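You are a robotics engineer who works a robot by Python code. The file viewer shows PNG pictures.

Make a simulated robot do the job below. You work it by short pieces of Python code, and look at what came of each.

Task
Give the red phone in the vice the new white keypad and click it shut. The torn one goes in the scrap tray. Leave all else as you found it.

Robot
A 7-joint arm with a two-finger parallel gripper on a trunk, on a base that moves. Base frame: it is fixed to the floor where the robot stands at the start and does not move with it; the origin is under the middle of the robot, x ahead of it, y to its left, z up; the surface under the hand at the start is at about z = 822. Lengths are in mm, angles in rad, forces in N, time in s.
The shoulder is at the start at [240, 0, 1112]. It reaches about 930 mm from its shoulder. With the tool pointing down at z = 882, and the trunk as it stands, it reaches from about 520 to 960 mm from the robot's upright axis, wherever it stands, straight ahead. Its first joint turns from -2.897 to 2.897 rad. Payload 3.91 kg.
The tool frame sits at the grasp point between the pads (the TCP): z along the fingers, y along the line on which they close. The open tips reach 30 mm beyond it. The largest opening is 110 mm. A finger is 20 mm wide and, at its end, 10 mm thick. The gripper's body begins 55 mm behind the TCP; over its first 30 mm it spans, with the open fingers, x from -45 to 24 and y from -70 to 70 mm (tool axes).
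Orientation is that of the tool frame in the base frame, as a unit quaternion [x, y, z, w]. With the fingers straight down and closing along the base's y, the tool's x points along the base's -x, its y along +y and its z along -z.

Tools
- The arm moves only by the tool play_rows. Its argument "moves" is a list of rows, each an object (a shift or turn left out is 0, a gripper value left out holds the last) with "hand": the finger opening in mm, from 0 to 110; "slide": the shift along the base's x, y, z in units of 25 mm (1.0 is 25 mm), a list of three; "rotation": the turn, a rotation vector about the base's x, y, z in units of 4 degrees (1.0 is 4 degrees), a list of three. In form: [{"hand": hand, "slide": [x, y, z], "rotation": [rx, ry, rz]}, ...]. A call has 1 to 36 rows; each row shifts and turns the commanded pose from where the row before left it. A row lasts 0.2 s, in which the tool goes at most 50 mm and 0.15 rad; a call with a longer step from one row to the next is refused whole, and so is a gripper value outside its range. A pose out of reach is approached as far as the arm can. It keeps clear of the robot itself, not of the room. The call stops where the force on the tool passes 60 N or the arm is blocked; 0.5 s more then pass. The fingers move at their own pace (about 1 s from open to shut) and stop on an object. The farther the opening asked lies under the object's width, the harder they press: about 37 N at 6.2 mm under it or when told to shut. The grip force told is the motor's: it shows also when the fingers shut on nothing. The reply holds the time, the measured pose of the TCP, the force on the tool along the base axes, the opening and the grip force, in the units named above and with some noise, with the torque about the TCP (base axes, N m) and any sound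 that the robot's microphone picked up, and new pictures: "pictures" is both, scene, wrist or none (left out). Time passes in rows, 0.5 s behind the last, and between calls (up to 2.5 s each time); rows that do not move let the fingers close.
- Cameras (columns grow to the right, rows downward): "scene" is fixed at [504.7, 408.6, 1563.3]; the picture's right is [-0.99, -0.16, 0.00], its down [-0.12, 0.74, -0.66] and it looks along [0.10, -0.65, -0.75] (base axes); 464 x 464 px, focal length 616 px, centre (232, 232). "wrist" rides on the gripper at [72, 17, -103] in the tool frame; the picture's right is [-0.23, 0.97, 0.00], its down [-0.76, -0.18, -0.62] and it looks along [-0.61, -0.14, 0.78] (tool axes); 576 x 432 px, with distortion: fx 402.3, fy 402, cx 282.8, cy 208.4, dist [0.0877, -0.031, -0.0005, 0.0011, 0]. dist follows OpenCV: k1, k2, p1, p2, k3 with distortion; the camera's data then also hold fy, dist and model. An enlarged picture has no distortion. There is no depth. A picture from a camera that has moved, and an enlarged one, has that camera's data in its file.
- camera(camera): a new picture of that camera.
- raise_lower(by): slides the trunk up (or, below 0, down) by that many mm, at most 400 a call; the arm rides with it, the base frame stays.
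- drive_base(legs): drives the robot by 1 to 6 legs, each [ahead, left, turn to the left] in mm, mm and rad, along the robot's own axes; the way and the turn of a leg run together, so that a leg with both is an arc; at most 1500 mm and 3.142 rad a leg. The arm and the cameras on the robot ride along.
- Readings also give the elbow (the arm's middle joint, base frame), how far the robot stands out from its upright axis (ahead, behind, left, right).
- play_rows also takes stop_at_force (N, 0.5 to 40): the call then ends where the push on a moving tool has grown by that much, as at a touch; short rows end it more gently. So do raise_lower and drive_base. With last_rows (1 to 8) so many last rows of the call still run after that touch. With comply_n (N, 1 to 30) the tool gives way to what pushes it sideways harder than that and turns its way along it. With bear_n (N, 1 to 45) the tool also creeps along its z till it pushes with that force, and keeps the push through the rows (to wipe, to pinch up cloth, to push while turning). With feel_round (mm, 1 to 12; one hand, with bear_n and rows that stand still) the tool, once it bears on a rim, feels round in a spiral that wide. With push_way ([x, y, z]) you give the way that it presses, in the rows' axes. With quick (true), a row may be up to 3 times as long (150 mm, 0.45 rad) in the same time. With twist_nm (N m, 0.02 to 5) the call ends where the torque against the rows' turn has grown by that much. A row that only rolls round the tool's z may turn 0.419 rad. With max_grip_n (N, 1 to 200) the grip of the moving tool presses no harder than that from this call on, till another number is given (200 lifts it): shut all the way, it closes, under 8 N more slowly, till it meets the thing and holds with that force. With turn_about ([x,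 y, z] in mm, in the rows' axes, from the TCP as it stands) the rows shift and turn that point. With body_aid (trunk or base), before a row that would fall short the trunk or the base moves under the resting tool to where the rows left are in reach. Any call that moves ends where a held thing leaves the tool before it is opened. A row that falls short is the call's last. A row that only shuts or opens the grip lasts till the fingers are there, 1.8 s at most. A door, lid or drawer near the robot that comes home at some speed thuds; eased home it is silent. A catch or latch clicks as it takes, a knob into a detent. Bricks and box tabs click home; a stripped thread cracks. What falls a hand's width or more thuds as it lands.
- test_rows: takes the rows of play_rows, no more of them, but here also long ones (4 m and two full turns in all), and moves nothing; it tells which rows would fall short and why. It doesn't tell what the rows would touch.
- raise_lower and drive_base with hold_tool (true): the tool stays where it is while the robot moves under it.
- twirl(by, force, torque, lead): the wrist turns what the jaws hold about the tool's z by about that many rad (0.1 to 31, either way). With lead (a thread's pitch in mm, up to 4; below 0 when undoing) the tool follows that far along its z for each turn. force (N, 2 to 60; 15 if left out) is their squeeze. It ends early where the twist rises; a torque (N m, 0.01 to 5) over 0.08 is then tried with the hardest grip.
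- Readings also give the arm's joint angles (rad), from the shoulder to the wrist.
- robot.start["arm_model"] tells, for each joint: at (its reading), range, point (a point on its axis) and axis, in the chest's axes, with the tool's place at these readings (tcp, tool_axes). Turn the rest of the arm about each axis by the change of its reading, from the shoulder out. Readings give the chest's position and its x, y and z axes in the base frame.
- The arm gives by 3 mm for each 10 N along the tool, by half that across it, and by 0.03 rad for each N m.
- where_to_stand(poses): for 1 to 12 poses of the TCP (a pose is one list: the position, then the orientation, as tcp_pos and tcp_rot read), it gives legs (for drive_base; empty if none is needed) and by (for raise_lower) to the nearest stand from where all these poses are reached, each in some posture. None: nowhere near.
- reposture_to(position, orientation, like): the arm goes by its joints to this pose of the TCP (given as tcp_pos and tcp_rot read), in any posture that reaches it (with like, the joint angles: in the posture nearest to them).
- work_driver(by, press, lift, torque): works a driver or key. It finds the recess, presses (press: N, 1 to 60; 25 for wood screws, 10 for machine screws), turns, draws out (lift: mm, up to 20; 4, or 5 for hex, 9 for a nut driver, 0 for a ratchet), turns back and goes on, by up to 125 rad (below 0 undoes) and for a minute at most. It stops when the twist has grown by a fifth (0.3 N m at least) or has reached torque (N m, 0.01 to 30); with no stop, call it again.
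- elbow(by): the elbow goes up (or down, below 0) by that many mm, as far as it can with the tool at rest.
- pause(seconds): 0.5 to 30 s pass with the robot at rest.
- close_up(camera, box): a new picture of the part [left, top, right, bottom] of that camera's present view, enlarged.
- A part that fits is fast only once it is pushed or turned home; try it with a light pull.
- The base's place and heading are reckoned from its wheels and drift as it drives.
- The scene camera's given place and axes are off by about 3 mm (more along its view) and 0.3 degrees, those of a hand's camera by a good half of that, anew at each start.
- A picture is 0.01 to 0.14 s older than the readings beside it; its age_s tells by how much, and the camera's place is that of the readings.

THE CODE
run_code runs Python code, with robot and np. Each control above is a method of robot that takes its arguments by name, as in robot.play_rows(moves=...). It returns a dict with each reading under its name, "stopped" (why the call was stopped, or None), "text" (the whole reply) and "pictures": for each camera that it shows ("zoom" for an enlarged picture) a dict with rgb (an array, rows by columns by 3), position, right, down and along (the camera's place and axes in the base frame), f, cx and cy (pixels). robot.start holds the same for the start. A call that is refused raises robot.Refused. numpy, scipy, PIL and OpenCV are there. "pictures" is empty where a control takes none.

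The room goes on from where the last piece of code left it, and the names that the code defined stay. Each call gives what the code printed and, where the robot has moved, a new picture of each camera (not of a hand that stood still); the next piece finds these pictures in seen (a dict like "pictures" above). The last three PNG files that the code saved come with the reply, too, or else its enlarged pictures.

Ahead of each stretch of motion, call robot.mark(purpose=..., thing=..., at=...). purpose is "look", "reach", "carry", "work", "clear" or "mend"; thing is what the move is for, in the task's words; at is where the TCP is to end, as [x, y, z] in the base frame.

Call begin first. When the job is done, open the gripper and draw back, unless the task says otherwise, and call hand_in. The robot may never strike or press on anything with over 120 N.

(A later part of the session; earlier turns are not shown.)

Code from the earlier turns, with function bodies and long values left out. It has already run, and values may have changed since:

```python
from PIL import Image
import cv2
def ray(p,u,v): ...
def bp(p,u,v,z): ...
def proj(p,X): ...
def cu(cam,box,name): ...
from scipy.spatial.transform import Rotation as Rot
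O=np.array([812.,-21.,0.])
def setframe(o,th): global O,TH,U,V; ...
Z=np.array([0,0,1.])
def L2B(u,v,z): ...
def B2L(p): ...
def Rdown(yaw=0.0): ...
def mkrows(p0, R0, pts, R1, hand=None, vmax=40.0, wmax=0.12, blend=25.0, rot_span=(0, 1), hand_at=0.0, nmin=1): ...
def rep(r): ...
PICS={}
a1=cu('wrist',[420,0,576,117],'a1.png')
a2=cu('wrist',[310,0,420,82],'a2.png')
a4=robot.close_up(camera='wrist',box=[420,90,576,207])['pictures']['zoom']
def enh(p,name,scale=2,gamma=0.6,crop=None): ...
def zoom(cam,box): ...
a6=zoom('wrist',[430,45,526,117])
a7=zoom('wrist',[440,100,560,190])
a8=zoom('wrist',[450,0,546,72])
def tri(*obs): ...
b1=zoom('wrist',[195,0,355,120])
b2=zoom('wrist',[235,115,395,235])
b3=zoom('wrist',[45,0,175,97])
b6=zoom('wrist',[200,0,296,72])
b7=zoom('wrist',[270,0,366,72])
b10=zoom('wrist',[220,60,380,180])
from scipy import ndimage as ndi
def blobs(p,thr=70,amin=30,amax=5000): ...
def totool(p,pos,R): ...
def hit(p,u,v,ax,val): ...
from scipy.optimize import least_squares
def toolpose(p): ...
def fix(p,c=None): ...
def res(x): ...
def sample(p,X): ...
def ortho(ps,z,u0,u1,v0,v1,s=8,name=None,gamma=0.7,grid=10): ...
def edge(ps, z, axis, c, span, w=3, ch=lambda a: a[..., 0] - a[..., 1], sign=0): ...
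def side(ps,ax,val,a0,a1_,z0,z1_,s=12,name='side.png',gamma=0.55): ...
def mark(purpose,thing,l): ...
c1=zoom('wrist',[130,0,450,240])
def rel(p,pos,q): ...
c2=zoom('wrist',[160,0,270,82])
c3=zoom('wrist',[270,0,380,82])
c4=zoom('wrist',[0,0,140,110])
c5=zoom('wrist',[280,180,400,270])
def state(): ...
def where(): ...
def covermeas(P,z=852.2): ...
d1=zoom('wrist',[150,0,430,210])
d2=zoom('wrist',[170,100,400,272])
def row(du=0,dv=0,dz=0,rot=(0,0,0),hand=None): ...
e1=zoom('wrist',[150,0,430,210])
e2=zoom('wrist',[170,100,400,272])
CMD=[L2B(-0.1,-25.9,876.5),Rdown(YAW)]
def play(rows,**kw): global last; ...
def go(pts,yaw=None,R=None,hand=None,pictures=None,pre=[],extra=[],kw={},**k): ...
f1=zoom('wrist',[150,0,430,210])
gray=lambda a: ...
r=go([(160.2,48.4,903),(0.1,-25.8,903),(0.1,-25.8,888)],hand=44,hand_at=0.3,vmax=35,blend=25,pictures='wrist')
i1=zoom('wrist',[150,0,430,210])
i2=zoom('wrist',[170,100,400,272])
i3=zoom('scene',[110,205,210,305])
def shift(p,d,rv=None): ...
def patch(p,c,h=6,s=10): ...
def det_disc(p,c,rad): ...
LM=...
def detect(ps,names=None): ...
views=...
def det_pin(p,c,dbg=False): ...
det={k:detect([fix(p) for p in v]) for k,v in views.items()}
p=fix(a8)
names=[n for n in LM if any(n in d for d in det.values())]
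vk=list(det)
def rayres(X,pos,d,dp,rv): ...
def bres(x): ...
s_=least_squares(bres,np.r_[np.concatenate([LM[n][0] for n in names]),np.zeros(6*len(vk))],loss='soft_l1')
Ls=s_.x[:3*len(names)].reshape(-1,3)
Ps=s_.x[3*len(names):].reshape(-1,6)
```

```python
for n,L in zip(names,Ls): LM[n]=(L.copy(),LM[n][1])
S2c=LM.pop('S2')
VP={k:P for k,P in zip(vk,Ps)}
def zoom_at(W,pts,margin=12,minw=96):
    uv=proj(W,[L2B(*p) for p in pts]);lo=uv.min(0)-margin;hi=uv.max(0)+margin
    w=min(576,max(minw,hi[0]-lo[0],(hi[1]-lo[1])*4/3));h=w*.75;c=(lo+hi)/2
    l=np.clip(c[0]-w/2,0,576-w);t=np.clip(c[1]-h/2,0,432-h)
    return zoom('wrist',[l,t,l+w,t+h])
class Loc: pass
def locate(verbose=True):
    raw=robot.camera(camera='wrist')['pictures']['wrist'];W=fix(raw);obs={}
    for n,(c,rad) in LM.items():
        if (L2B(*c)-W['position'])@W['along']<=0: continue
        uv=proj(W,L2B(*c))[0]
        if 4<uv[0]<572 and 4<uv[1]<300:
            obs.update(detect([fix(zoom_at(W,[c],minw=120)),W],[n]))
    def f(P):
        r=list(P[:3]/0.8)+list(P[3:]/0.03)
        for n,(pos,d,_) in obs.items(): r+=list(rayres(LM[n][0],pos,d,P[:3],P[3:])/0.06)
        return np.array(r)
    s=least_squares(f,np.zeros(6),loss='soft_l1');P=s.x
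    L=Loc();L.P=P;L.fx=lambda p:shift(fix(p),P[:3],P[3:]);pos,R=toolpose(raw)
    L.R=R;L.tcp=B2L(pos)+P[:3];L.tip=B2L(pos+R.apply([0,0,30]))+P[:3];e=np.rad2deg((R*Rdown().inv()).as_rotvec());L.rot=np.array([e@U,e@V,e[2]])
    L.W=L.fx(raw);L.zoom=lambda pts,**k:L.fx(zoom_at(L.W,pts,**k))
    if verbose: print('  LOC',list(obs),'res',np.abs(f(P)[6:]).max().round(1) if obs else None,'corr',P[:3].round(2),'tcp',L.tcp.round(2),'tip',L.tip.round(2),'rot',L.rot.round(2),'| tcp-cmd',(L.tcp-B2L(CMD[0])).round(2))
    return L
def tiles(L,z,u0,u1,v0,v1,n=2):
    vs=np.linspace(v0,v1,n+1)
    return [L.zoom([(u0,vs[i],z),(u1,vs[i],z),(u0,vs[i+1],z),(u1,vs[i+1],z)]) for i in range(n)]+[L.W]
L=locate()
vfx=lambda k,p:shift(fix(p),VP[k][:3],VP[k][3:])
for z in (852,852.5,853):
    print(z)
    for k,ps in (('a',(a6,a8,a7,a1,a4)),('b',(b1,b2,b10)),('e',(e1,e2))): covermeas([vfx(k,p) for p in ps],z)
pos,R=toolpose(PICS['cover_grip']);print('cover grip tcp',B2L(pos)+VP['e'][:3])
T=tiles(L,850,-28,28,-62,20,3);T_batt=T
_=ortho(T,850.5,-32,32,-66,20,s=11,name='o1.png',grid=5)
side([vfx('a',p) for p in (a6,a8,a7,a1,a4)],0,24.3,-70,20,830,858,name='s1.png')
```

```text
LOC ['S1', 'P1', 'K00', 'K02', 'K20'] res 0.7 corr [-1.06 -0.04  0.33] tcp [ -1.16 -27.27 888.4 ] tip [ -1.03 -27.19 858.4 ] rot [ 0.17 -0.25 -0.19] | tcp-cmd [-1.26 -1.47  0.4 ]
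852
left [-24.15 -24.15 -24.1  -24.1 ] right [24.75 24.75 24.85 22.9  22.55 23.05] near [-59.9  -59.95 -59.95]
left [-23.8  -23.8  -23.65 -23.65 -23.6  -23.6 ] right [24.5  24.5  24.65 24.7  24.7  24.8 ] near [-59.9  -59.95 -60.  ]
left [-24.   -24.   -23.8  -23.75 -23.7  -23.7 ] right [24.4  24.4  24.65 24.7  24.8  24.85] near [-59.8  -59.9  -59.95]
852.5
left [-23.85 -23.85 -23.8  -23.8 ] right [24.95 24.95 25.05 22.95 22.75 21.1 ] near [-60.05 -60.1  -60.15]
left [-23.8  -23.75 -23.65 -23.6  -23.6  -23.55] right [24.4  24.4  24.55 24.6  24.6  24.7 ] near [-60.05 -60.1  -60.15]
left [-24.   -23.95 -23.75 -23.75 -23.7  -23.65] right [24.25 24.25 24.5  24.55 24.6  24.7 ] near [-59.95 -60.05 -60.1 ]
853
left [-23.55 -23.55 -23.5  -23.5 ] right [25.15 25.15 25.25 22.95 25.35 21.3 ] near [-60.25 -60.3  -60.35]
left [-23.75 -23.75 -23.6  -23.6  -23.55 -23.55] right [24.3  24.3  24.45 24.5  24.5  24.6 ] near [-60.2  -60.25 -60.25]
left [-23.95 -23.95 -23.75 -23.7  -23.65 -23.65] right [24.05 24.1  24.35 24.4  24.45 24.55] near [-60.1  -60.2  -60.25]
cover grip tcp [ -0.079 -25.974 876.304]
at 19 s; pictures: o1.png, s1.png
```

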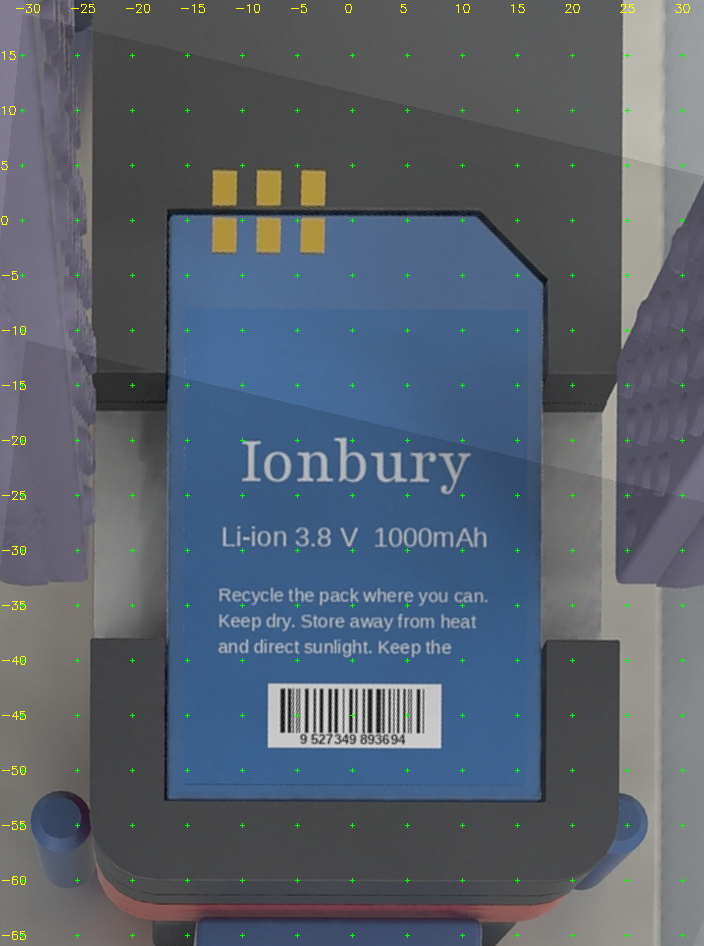

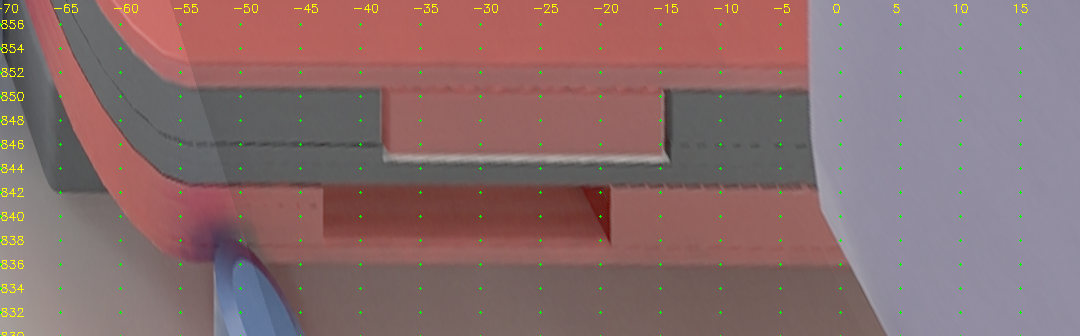

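```python
def aim(L,tgt,gain=1.0):
    # commanded position that should bring the true TCP to tgt (tips over it)
    tgt=np.array(tgt,float);c=B2L(CMD[0]);cur=np.r_[L.tip[:2],L.tcp[2]]
    return tuple(tgt-gain*(cur-c))
r=go([aim(L,(0.3,-26.1,882),0.8),aim(L,(0.3,-26.1,876.0),0.8)],vmax=5,blend=2,kw=dict(stop_at_force=5))
L=locate()
```

```text
t 19.8 stop None | L [  0.31 -27.63 877.  ] rotUVZ [ 0.11 -0.2  -0.07] | F [ 0.2 -1.   0.9] T [-0.01  0.06  0.04] | grip 44.0 0.0
  CAM-TCP [  0.99 -25.22 876.19] tip [  1.05 -25.15 846.19] rot [ 0.14 -0.1  -0.1 ]
  CMD [  1.2  -24.99 875.68]
  LOC ['S1', 'P1', 'K00', 'K02', 'K20'] res 0.6 corr [-0.83 -0.27  0.2 ] tcp [  0.16 -25.49 876.39] tip [  0.22 -25.42 846.39] rot [ 0.14 -0.1  -0.1 ] | tcp-cmd [-1.04 -0.5   0.72]
at 20 s; pictures: scene, wrist, 131_zoom.png, 132_zoom.png, 133_zoom.png
```

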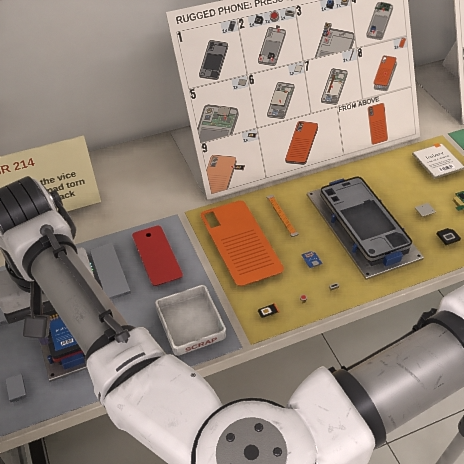

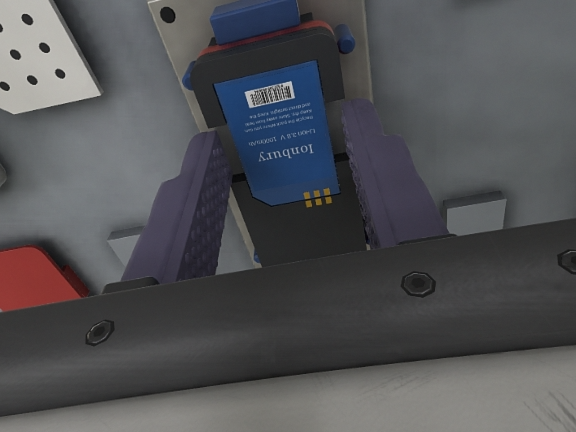

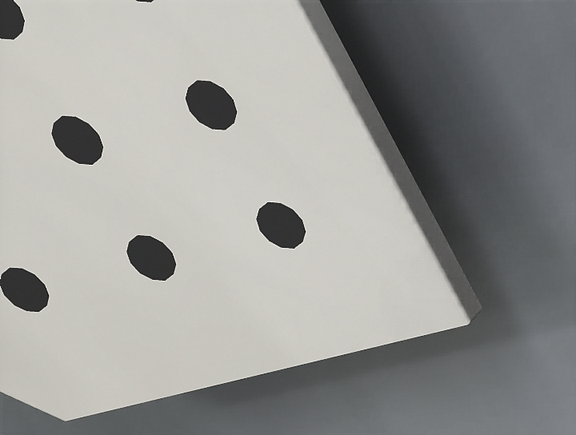

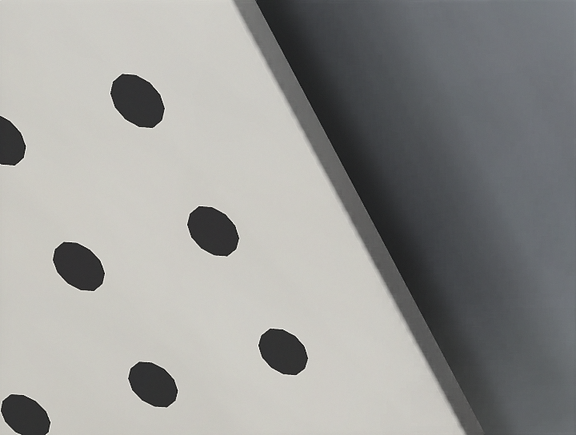

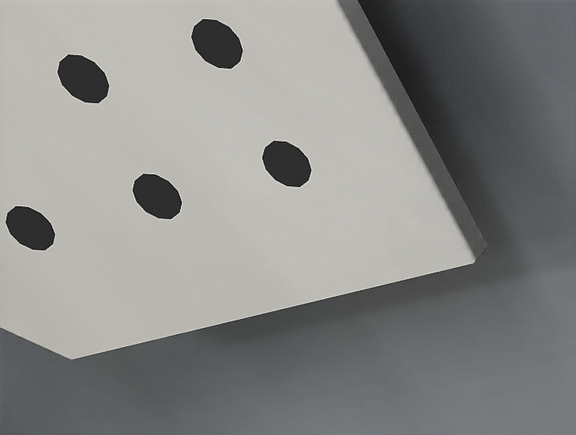

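```python
r=play([row(hand=0)]+[row()]*2,max_grip_n=25)
L=locate(); BATT_L=L; BATT_CMD=B2L(CMD[0]).copy()
j1=zoom('wrist',[150,0,430,210])
mark('work','battery of the red phone',tuple(L.tcp+[0,0,12]))
r=play([row(0,0,2)]*6,stop_at_force=20)
L=locate()
j2=zoom('wrist',[150,0,430,210])
def pair(a,b,name,gamma=0.6):
    im=np.concatenate([a['rgb'],b['rgb']],1); Image.fromarray(((im/255.)**gamma*255).astype(np.uint8)).save(name)
pair(j1,j2,'j.png')
```

```text
t 21.4 stop None | L [  0.58 -27.57 876.9 ] rotUVZ [ 0.06 -0.1  -0.07] | F [-0.2 -0.9  2.4] T [-0.02 -0.03 -0.01] | grip 33.1 20.9
    mean force: [0.02, 0.42, 2.05]
  CAM-TCP [  1.17 -25.19 876.08] tip [  1.17 -25.15 846.08] rot [ 0.08 -0.01 -0.11]
  CMD [  1.2  -24.99 875.68]
  LOC ['S1', 'P1', 'K00', 'K02', 'K20'] res 0.5 corr [-0.76 -0.2   0.24] tcp [  0.4  -25.39 876.33] tip [  0.41 -25.35 846.33] rot [ 0.08 -0.01 -0.11] | tcp-cmd [-0.8  -0.39  0.65]
t 23.1 stop None | L [  1.09 -26.35 887.3 ] rotUVZ [ 0.06 -0.1  -0.07] | F [-0.4  0.8 -0.5] T [ 0.02 -0.04  0.01] | grip 33.1 21.6
  CAM-TCP [  0.85 -26.   886.88] tip [  0.87 -25.97 856.88] rot [ 0.07 -0.04 -0.19]
  CMD [  1.2  -24.99 887.68]
  LOC ['S1', 'P1', 'K00', 'K02', 'K20'] res 1.0 corr [0.2  0.27 0.37] tcp [  1.05 -25.74 887.25] tip [  1.07 -25.7  857.25] rot [ 0.07 -0.04 -0.19] | tcp-cmd [-0.15 -0.75 -0.43]
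at 23 s; pictures: scene, wrist, j.png
```

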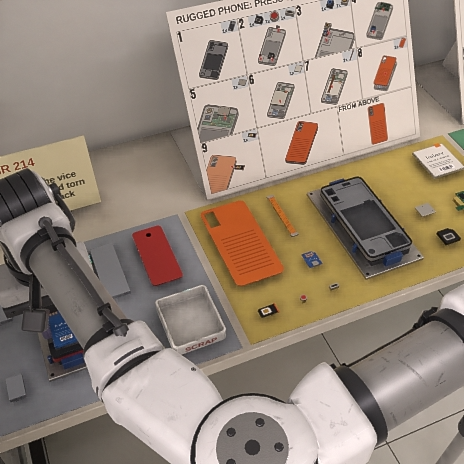

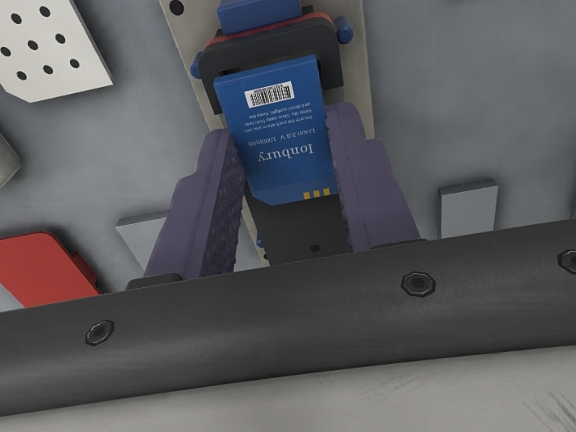

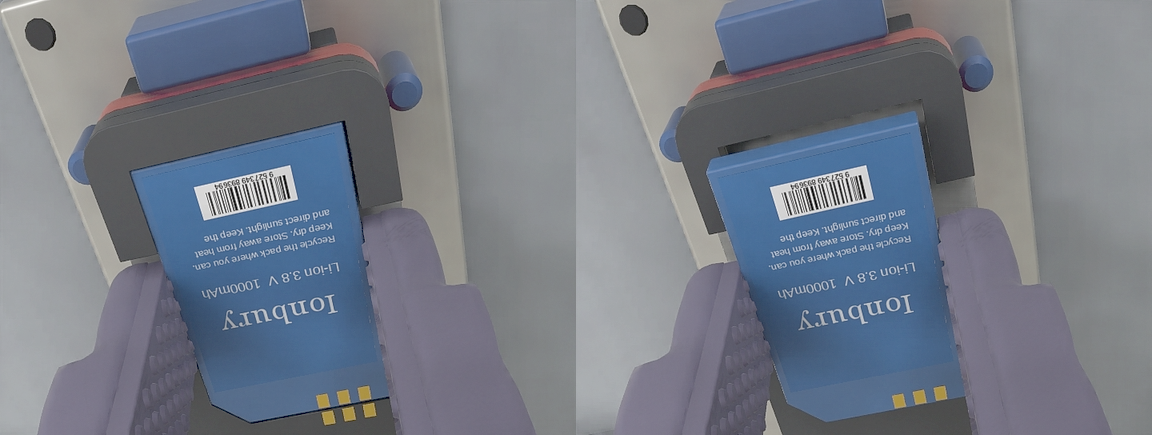

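```python
mark('carry','battery of the red phone',(-77.5,-70.1,859.3))
c=B2L(CMD[0])
r=go([(c[0],c[1],896),(-77.3,-69.5,896),(-77.3,-69.5,862.5)],vmax=25,blend=18)
r=play([row(0,0,-1)]*7,stop_at_force=2.5)
k1=zoom('wrist',[150,0,430,210]);pair(j2,k1,'j.png')
k2=zoom('scene',[0,330,90,420]);enh(k2,'k2.png')
```

```text
t 24.9 stop None | L [-78.65 -70.73 862.6 ] rotUVZ [-0.1  -0.06 -0.17] | F [-0.5 -0.3 -0.7] T [-0.01  0.01  0.01] | grip 33.1 21.4
  CAM-TCP [-78.36 -70.58 862.16] tip [-78.37 -70.5  832.16] rot [ 0.15  0.02 -0.04]
  CMD [-77.3 -69.5 862.5]
t 26.8 stop stopped in row 7: the force on the tool changed by as much as was asked; the commanded pose now lies on the row's line, as far along as the tool got | L [-79.06 -70.83 858.5 ] rotUVZ [-0.04 -0.16 -0.17] | F [-0.6  1.4  0.7] T [-0.02  0.04 -0.03] | grip 33.1 21.4
    stopped in row 7: the force on the tool changed by as much as was asked; the commanded pose now lies on the row's line, as far along as the tool got
  CAM-TCP [-77.28 -69.57 858.59] tip [-77.22 -69.54 828.59] rot [ 0.06 -0.1  -0.14]
  CMD [-77.3  -69.5  858.54]
at 27 s; pictures: scene, wrist, j.png, k2.png
```

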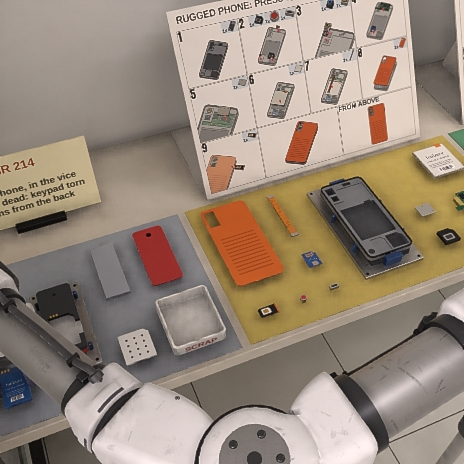

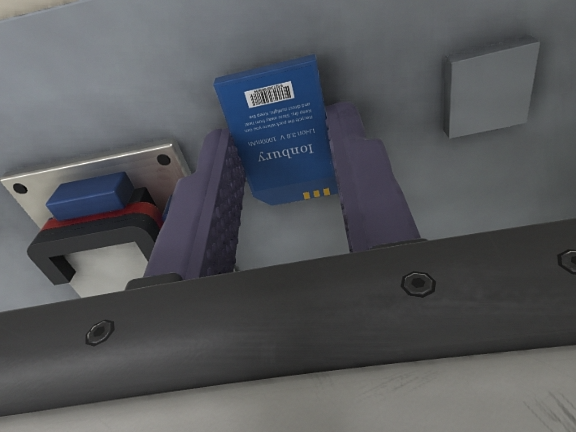

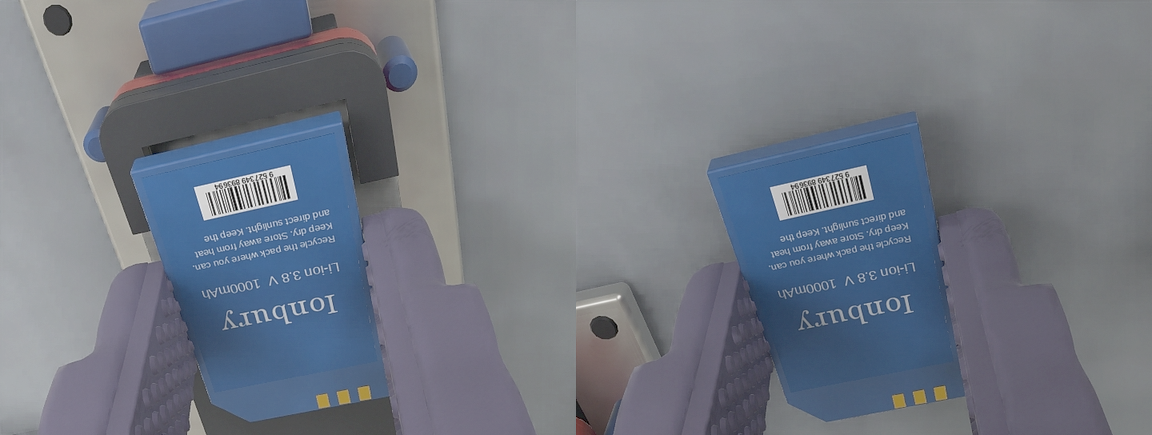

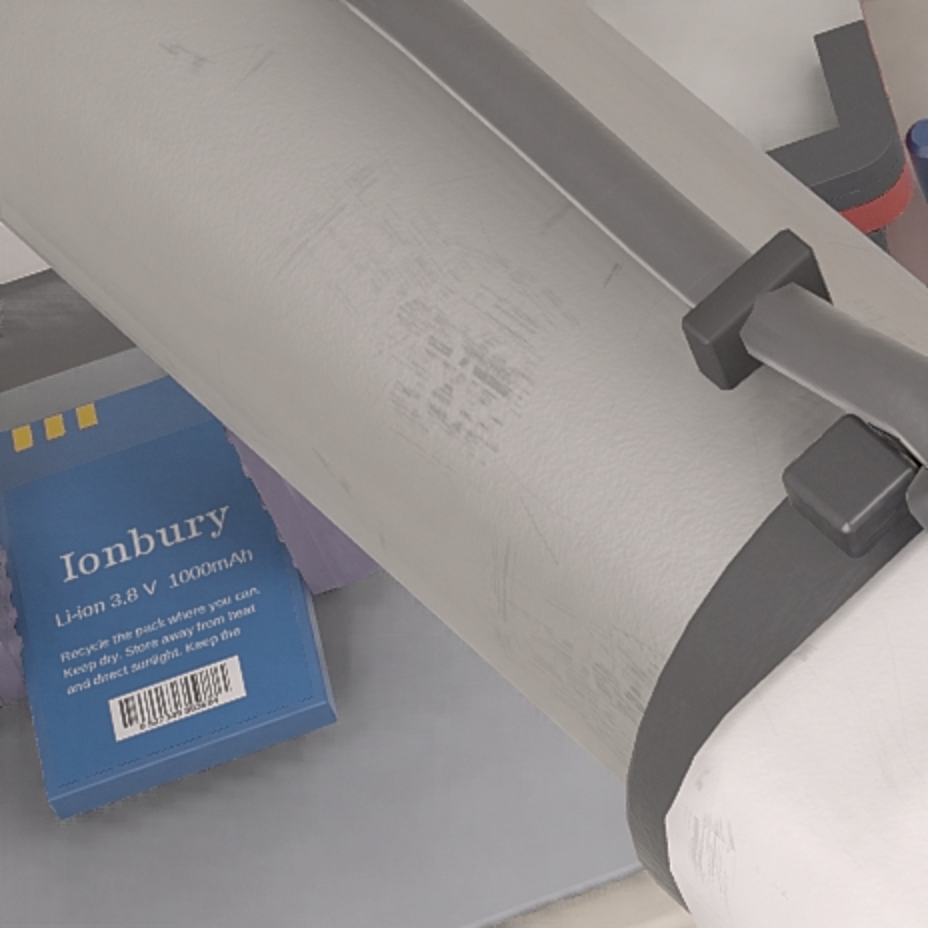

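```python
BATT_REST=B2L(CMD[0]).copy()
L=locate(); BATT_REST_L=L
k3=zoom('wrist',[20,170,190,298]);enh(k3,'k3.png',gamma=0.5)
k4=zoom('scene',[20,270,110,360]);enh(k4,'k4.png')
LM['S2']=S2c
print(detect([L.zoom([S2c[0]])],['S2']))
LM.pop('S2')
```

```text
LOC ['S1', 'P1'] res 19.5 corr [-1.72 -0.36  0.95] tcp [-78.99 -69.93 859.54] tip [-78.94 -69.9  829.54] rot [ 0.06 -0.1  -0.14] | tcp-cmd [-1.69 -0.43  1.  ]
{'S2': (array([819.513, 149.772, 961.765]), array([-0.108, -0.569, -0.815]), array([-30.595, -70.026, 825.5  ]))}
at 27 s; pictures: k3.png, k4.png
```

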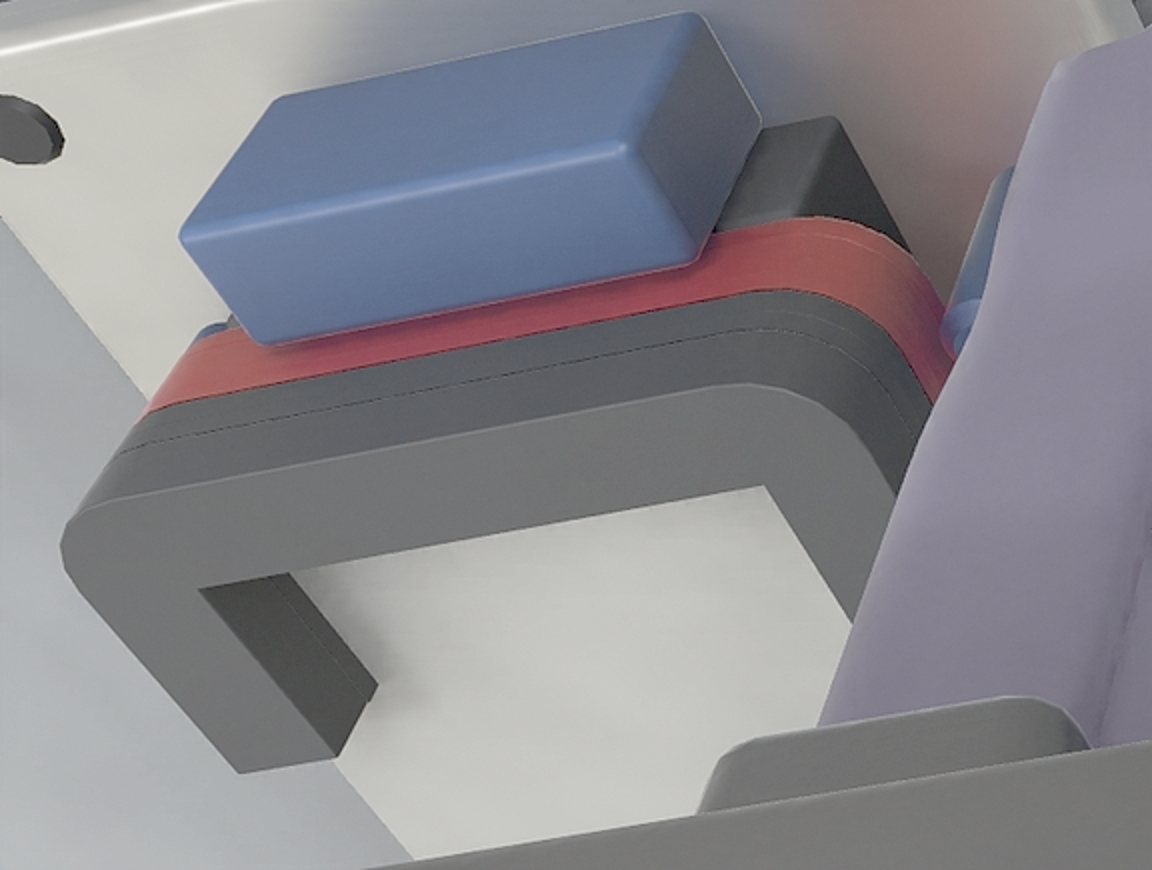

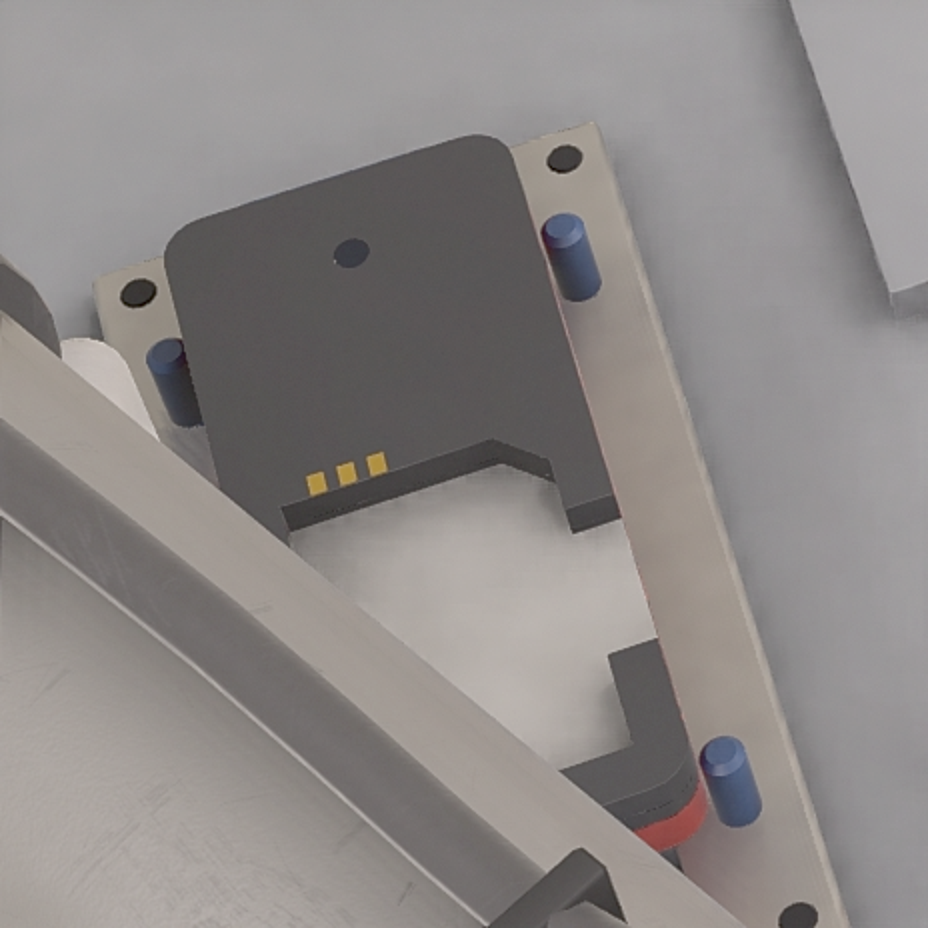

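```python
LM['S2']=(np.array([-30.6,-70.15,825.82]),2.5)
mark('clear','battery of the red phone',(-77.3,-69.5,878))
r=play([row(hand=44),row(0,0,5),row(0,0,15)],pictures='wrist')
PICS['batt_left']=r['pictures']['wrist']
mark('reach','black inner frame of the red phone',(0.2,-2,874.3))
r=go([(-77.3,-69.5,898),(0.8,-1.3,898),(0.8,-1.3,887)],hand=60,hand_at=0.1,vmax=30,blend=18)
# template landmarks
TM={}
def gradmap(im):
    g=ndi.gaussian_filter(np.log(np.nan_to_num(im,nan=100)+15),(1.5,1.5,0));gy,gx=np.gradient(g,axis=(0,1))
    return np.concatenate([gx,gy],2).astype(np.float32)
def add_tm(name,p,c,h=5):
    im,_,_=patch(p,c,h=h); assert not np.isnan(im).any(),name
    TM[name]=(np.array(c,float),h,gradmap(im),im)
def det_tm(p,name,s=3.0):
    c,h,g,_=TM[name]; im,_,_=patch(p,c,h=h+s)
    if np.isnan(im).mean()>0.1: return None
    G=gradmap(im)
    num=sum(cv2.matchTemplate(G[...,k],g[...,k],cv2.TM_CCORR) for k in range(6))
    den=np.sqrt(cv2.matchTemplate((G**2).sum(2),np.ones(g.shape[:2],np.float32),cv2.TM_CCORR)*(g**2).sum())
    m=num/den;y,x=np.unravel_index(np.argmax(m),m.shape)
    if m[y,x]<0.7 or x in(0,m.shape[1]-1) or y in (0,m.shape[0]-1): return None
    sub=lambda a,b,c_:0.5*(a-c_)/(a-2*b+c_)
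    return np.array([c[0]+(x+sub(*m[y,x-1:x+2]))/10-s,c[1]+(y+sub(*m[y-1:y+2,x]))/10-s,c[2]]),m[y,x]
def locate(verbose=True,skip=(),only=None):
    raw=robot.camera(camera='wrist')['pictures']['wrist'];W=fix(raw);obs={};pt={}
    for n in list(LM)+list(TM):
        if n in skip or (only and n not in only): continue
        c=LM[n][0] if n in LM else TM[n][0]; pt[n]=c
        dd=L2B(*c)-W['position']
        if dd@W['along']<0.65*np.linalg.norm(dd): continue
        uv=proj(W,L2B(*c))[0]
        if 4<uv[0]<572 and 4<uv[1]<310-uv[0]*0.16:
            zp=fix(zoom_at(W,[c],minw=120))
            if n in LM: obs.update(detect([zp,W],[n]))
            else:
                x=det_tm(zp,n)
                if x is not None:
                    d=L2B(*x[0])-zp['position'];obs[n]=(zp['position'],d/np.linalg.norm(d),x[0])
    def f(P):
        r=list(P[:3]/0.8)+list(P[3:]/0.03)
        for n,(pos,d,_) in obs.items(): r+=list(rayres(pt[n],pos,d,P[:3],P[3:])/0.07)
        return np.array(r)
    s=least_squares(f,np.zeros(6),loss='soft_l1');s=least_squares(f,s.x,loss='cauchy',f_scale=2);P=s.x
    L=Loc();L.P=P;L.fx=lambda p:shift(fix(p),P[:3],P[3:]);pos,R=toolpose(raw)
    L.R=R;L.tcp=B2L(pos)+P[:3];L.tip=B2L(pos+R.apply([0,0,30]))+P[:3];e=np.rad2deg((R*Rdown().inv()).as_rotvec());L.rot=np.array([e@U,e@V,e[2]])+P[3:]
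    L.W=L.fx(raw);L.zoom=lambda pts,**k:L.fx(zoom_at(L.W,pts,**k))
    if verbose: print('  LOC',{n:round(float(np.linalg.norm(rayres(pt[n],o[0],o[1],P[:3],P[3:]))),2) for n,o in obs.items()},'corr',P[:3].round(2),'\n      tcp',L.tcp.round(2),'tip',L.tip.round(2),'rot',L.rot.round(2),'| tcp-cmd',(L.tcp-B2L(CMD[0])).round(2))
    return L
add_tm('Anr',BATT_L.W,(103.4,20.6,827.5));add_tm('Dnl',BATT_L.W,(-89.8,38.2,827.5))
add_tm('lens',T_batt[-1],(0.6,38,850.8))
L=locate()
T=tiles(L,850,-28,28,-45,55,3);T_frame=T
_=ortho(T,850.8,-36,36,-50,60,s=8,name='o1.png',grid=5,gamma=0.5)
```

```text
t 28.1 stop None | L [-77.61 -70.19 879.8 ] rotUVZ [-0.04 -0.16 -0.17] | F [ 0.4  0.5 -0.5] T [ 0.01  0.   -0.03] | grip 43.9 0.1
  CAM-TCP [-76.56 -70.76 878.82] tip [-76.49 -70.72 848.82] rot [ 0.08 -0.13 -0.15]
  CMD [-77.3  -69.5  878.54]
t 29.9 stop None | L [  0.85  -2.63 887.6 ] rotUVZ [-0.04 -0.16 -0.17] | F [ 0.1  0.1 -0.2] T [-0.03  0.02 -0.01] | grip 59.8 0.1
  CAM-TCP [  2.2  -3.  887.6] tip [  2.29  -2.93 857.6 ] rot [ 0.13 -0.18 -0.17]
  CMD [  0.8  -1.3 887. ]
  LOC {'S3': 0.01, 'Dnl': 0.03, 'lens': 0.03} corr [-0.69 -0.09  0.5 ] 
      tcp [  1.51  -3.08 888.1 ] tip [  1.6   -3.01 858.1 ] rot [ 0.13 -0.18 -0.16] | tcp-cmd [ 0.71 -1.78  1.1 ]
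at 30 s; pictures: scene, wrist, o1.png
```

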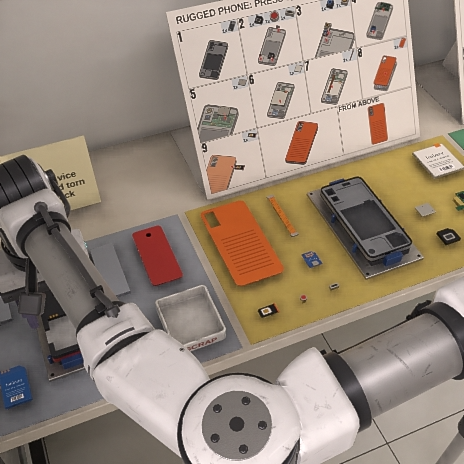

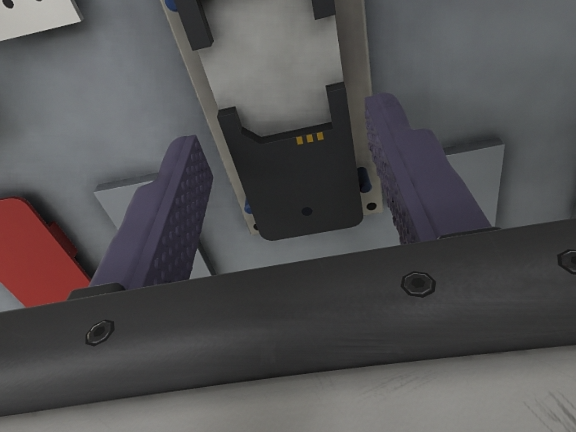

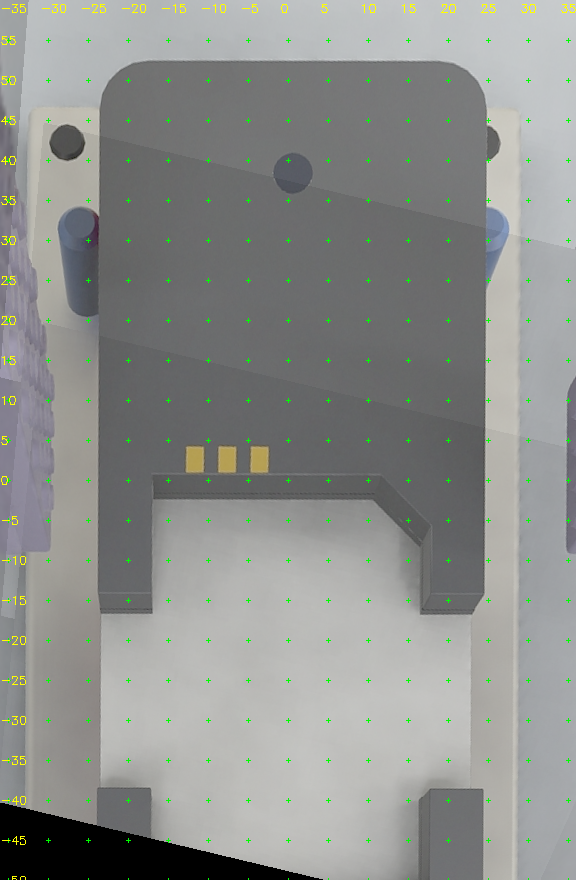

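```python
for n,c in dict(Anr=(103.4,20.6,827.5),Dnl=(-89.8,38.2,827.5),Cnl=(137.5,15.5,829.7)).items(): add_tm(n,L.zoom([c],minw=120),c,h=4.5)
PT={}
def add_part(part,L,feats,h=4):
    PT[part]={}
    for n,c in feats.items():
        add_tm('_',L.zoom([c],minw=120),c,h=h);PT[part][n]=TM.pop('_')
TM.pop('lens')
add_part('frame',L,dict(lens=(0.6,38.3,850.8),gold=(-11.6,3.5,850.8),nl=(-19,-39.5,850.8),nr=(22,-39.5,850.8)))
def showtm(d,name):
    ims=[cv2.resize(((v[3][::-1]/255)**.6*255).astype(np.uint8),(180,180)) for v in d]
    Image.fromarray(np.concatenate(ims,1)).save(name)
showtm(list(TM.values())+list(PT['frame'].values()),'tm.png')
r=go([aim(L,(0.2,-2.5,882),0.7),aim(L,(0.2,-2.5,874.6),0.7)],vmax=5,blend=2,kw=dict(stop_at_force=5))
L=locate()
```

```text
Traceback (most recent call last):
  File "code36", line 9, in <module>
    add_part('frame',L,dict(lens=(0.6,38.3,850.8),gold=(-11.6,3.5,850.8),nl=(-19,-39.5,850.8),nr=(22,-39.5,850.8)))
    ~~~~~~~~^^^^^^^^^^^^^^^^^^^^^^^^^^^^^^^^^^^^^^^^^^^^^^^^^^^^^^^^^^^^^^^^^^^^^^^^^^^^^^^^^^^^^^^^^^^^^^^^^^^^^^^
  File "code36", line 7, in add_part
    add_tm('_',L.zoom([c],minw=120),c,h=h);PT[part][n]=TM.pop('_')
    ~~~~~~^^^^^^^^^^^^^^^^^^^^^^^^^^^^^^^^
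  File "code35", line 14, in add_tm
    im,_,_=patch(p,c,h=h); assert not np.isnan(im).any(),name
                                  ^^^^^^^^^^^^^^^^^^^^^^
AssertionError: _
at 30 s; pictures: 185_zoom.png, 186_zoom.png, 187_zoom.png
```

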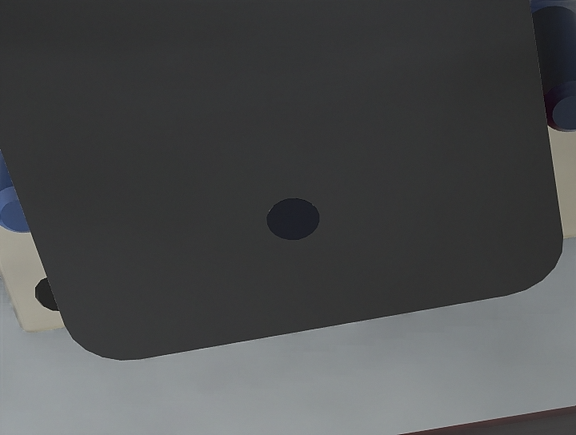

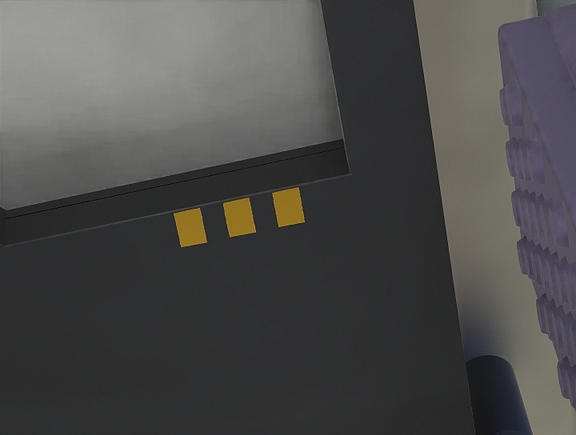

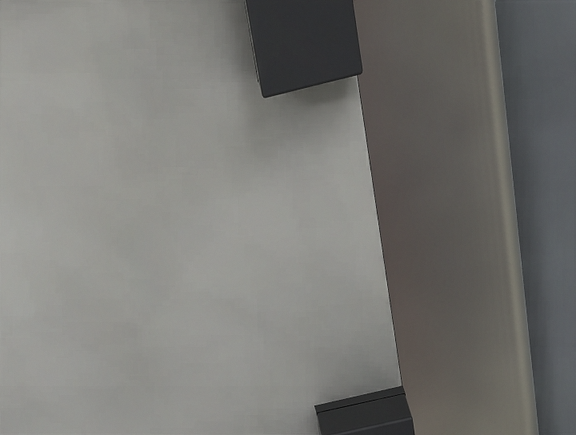

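```python
add_part('frame',L,dict(lens=(0.6,38.3,850.8),gold=(-11.6,3.5,850.8),nl=(-18,-38,850.8),nr=(19,-38.5,850.8)))
def showtm(d,name):
    ims=[cv2.resize(((v[3][::-1]/255)**.6*255).astype(np.uint8),(160,160)) for v in d]
    Image.fromarray(np.concatenate(ims,1)).save(name)
showtm(list(TM.values())+list(PT['frame'].values()),'tm.png')
r=go([aim(L,(0.2,-2.5,882),0.7),aim(L,(0.2,-2.5,874.6),0.7)],vmax=5,blend=2,kw=dict(stop_at_force=5))
L=locate()
```

```text
t 31.2 stop None | L [ -2.    -4.41 873.2 ] rotUVZ [-0.04 -0.16 -0.17] | F [-0.6 -0.6  0. ] T [ 0.02  0.01 -0.01] | grip 59.8 0.0
  CAM-TCP [ -0.54  -3.2  873.73] tip [ -0.54  -3.1  843.73] rot [ 0.19 -0.01 -0.08]
  CMD [ -0.36  -1.3  873.83]
  LOC {'S3': 0.09, 'K00': 0.68, 'Anr': 0.1, 'Dnl': 0.02} corr [0.17 0.25 0.41] 
      tcp [ -0.37  -2.95 874.14] tip [ -0.37  -2.85 844.14] rot [ 0.19 -0.02 -0.08] | tcp-cmd [-0.01 -1.65  0.31]
at 31 s; pictures: scene, wrist, tm.png
```

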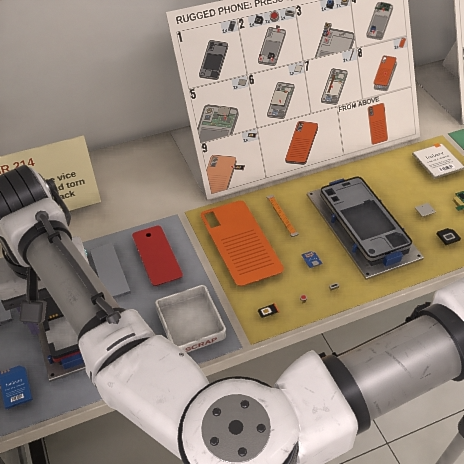

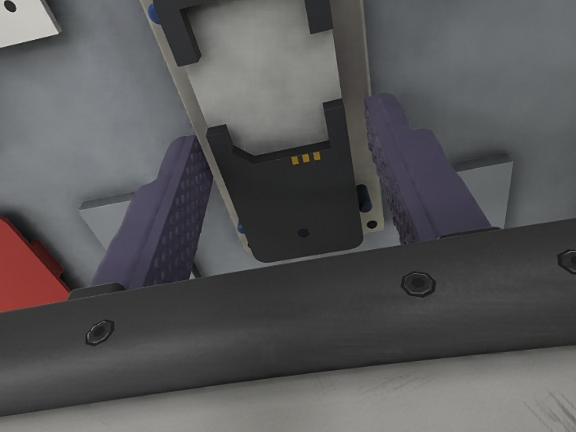

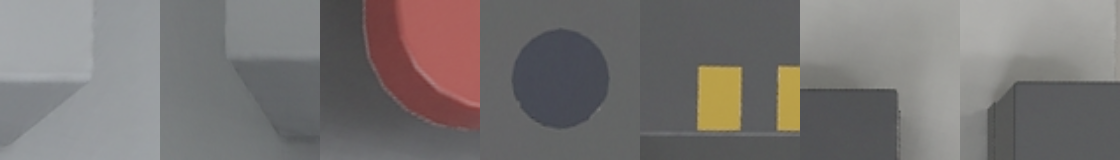

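```python
def partoff(part,L,d0,verbose=True):
    # pose of the part against where its templates were taken: shift (u,v,z) about its first feature centre, and yaw, pitch
    obs=[]
    for n,(c,h,g,im) in PT[part].items():
        TM['_']=(c+np.array(d0),h,g,im); zp=L.zoom([TM['_'][0]],minw=120); x=det_tm(zp,'_'); TM.pop('_')
        if x is not None: obs.append((n,(x[0]-c)[:2].round(2).tolist(),round(float(x[1]),2)))
    if verbose: print('  PART',part,obs)
    return obs
r=play([row(0.4,0,0.5,hand=0)]+[row()]*4,max_grip_n=200)
L=locate(); FRAME_L=L; FRAME_CMD=B2L(CMD[0]).copy(); partoff('frame',L,(0,0,0))
j1=zoom('wrist',[120,0,470,262])
mark('work','black inner frame of the red phone',tuple(L.tcp+[0,0,14]))
r=play([row(0,0,2)]*7,stop_at_force=28)
L=locate(); partoff('frame',L,L.tcp-FRAME_L.tcp)
j2=zoom('wrist',[120,0,470,262])
pair(j1,j2,'j.png')
f2=zoom('scene',[0,280,110,390]);enh(f2,'f2.png')
```

```text
t 32.9 stop None | L [ -0.96  -3.28 872.5 ] rotUVZ [ 0.11 -0.2  -0.17] | F [ 3.3 -1.5  0.1] T [ 0.03 -0.02  0.  ] | grip 47.5 37.1
    mean force: [-3.49, -0.43, 0.14]
  CAM-TCP [  0.55  -2.08 872.88] tip [  0.64  -2.06 842.88] rot [ 0.03 -0.18 -0.09]
  CMD [  0.04  -1.3  874.33]
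  LOC {'K00': 0.68, 'Anr': 0.07, 'Dnl': 0.01} corr [-0.33 -0.5   1.12] 
      tcp [  0.22  -2.57 873.99] tip [  0.31  -2.56 843.99] rot [ 0.04 -0.19 -0.11] | tcp-cmd [ 0.18 -1.27 -0.34]
  PART frame [('lens', [0.15, 0.06], 0.96), ('gold', [0.18, 0.11], 0.99), ('nl', [0.2, 0.1], 0.99), ('nr', [0.08, 0.13], 0.96)]
t 34.8 stop None | L [ -0.3  -2.4 888.6] rotUVZ [ 0.11 -0.2  -0.17] | F [-0.2 -0.1 -0.2] T [0.04 0.   0.01] | grip 47.3 36.8
    heard: pop
  CAM-TCP [  0.49  -2.13 888.72] tip [  0.56  -2.13 858.73] rot [ 0.01 -0.12 -0.14]
  CMD [  0.04  -1.3  888.33]
  LOC {'Anr': 0.05, 'Dnl': 0.05, 'Cnl': 0.05} corr [-0.74  0.23  1.08] 
      tcp [ -0.25  -1.91 889.8 ] tip [ -0.19  -1.9  859.8 ] rot [ 0.01 -0.15 -0.07] | tcp-cmd [-0.29 -0.61  1.47]
  PART frame [('lens', [-0.43, 0.7], 0.96), ('gold', [-0.38, 0.77], 0.99), ('nl', [-0.32, 0.77], 0.98), ('nr', [-0.45, 0.8], 0.96)]
at 35 s; pictures: scene, wrist, j.png, f2.png
```

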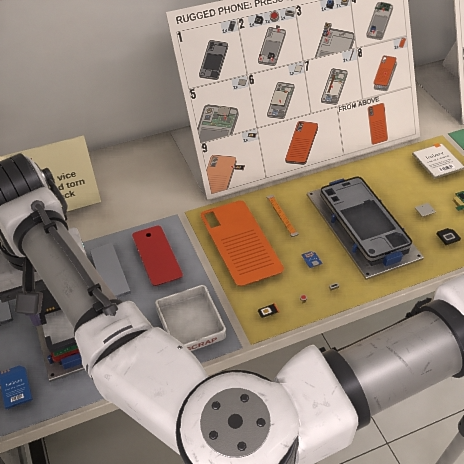

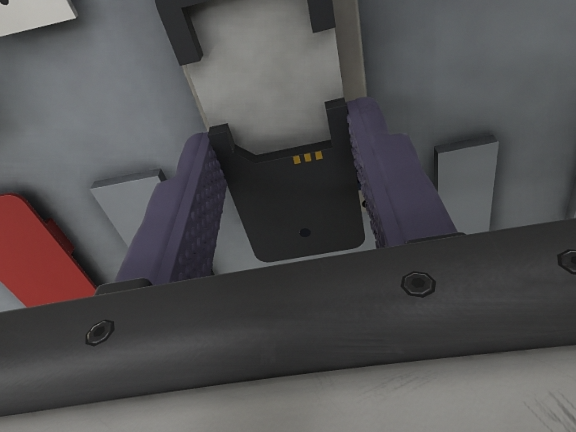

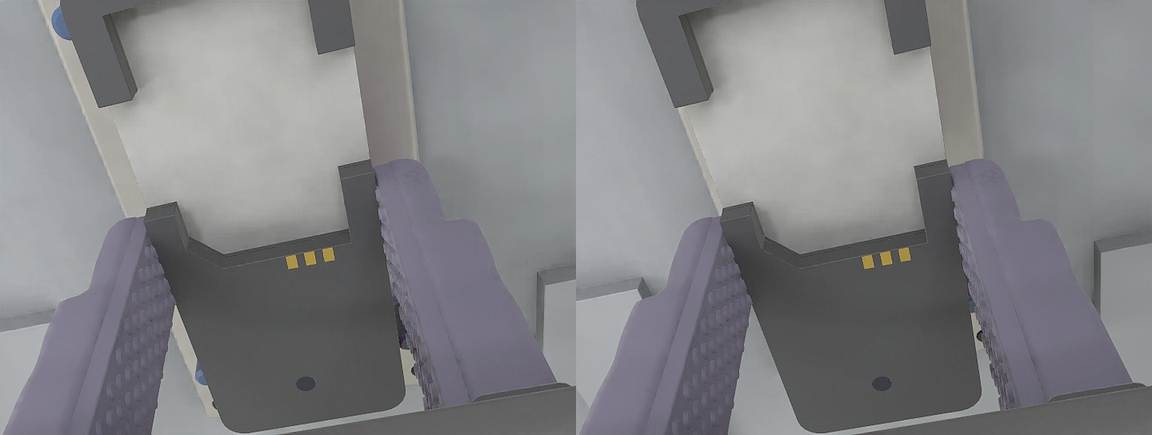

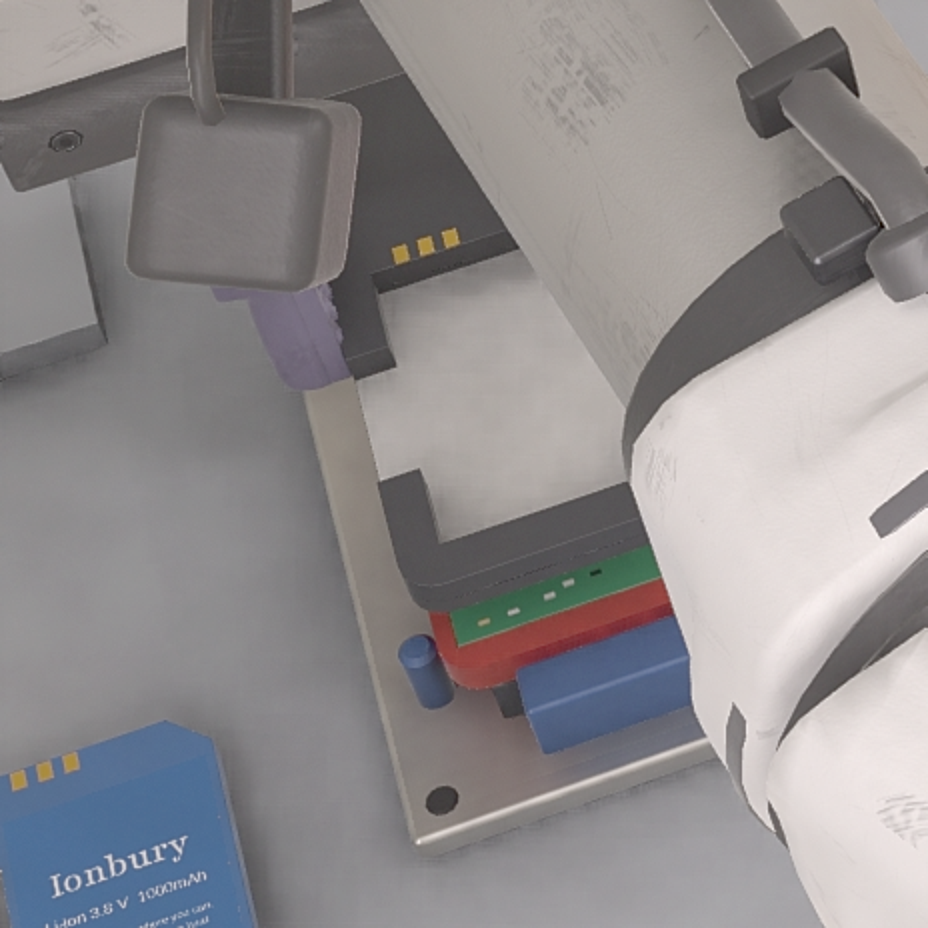

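```python
mark('carry','black inner frame of the red phone',(85.2,72.2,858.7))
c=B2L(CMD[0])
r=go([(c[0],c[1],895),(85.4,73.2,895),(85.4,73.2,862)],vmax=25,blend=18)
r=play([row(0,0,-1)]*8,stop_at_force=2.5)
k1=zoom('wrist',[120,0,470,262]);pair(j2,k1,'j.png')
h1=zoom('scene',[15,272,125,382]);enh(h1,'h1.png')
```

```text
t 36.6 stop None | L [ 86.04  71.12 861.7 ] rotUVZ [ 0.11 -0.2  -0.17] | F [ 0.6 -0.  -0.2] T [ 0.   -0.01  0.  ] | grip 47.3 36.1
  CAM-TCP [ 85.96  72.32 861.79] tip [ 86.08  72.34 831.79] rot [ 0.03 -0.22 -0.17]
  CMD [ 85.4  73.2 862. ]
t 38.5 stop stopped in row 7: the force on the tool changed by as much as was asked; the commanded pose now lies on the row's line, as far along as the tool got | L [ 84.84  71.27 857.6 ] rotUVZ [ 0.11 -0.2  -0.17] | F [-0.4 -0.8 -0.6] T [ 0.03  0.06 -0.02] | grip 47.3 36.7
    stopped in row 7: the force on the tool changed by as much as was asked; the commanded pose now lies on the row's line, as far along as the tool got
  CAM-TCP [ 85.21  72.54 857.61] tip [ 85.3   72.57 827.61] rot [ 0.06 -0.16 -0.15]
  CMD [ 85.4   73.2  857.61]
at 39 s; pictures: scene, wrist, j.png, h1.png
```

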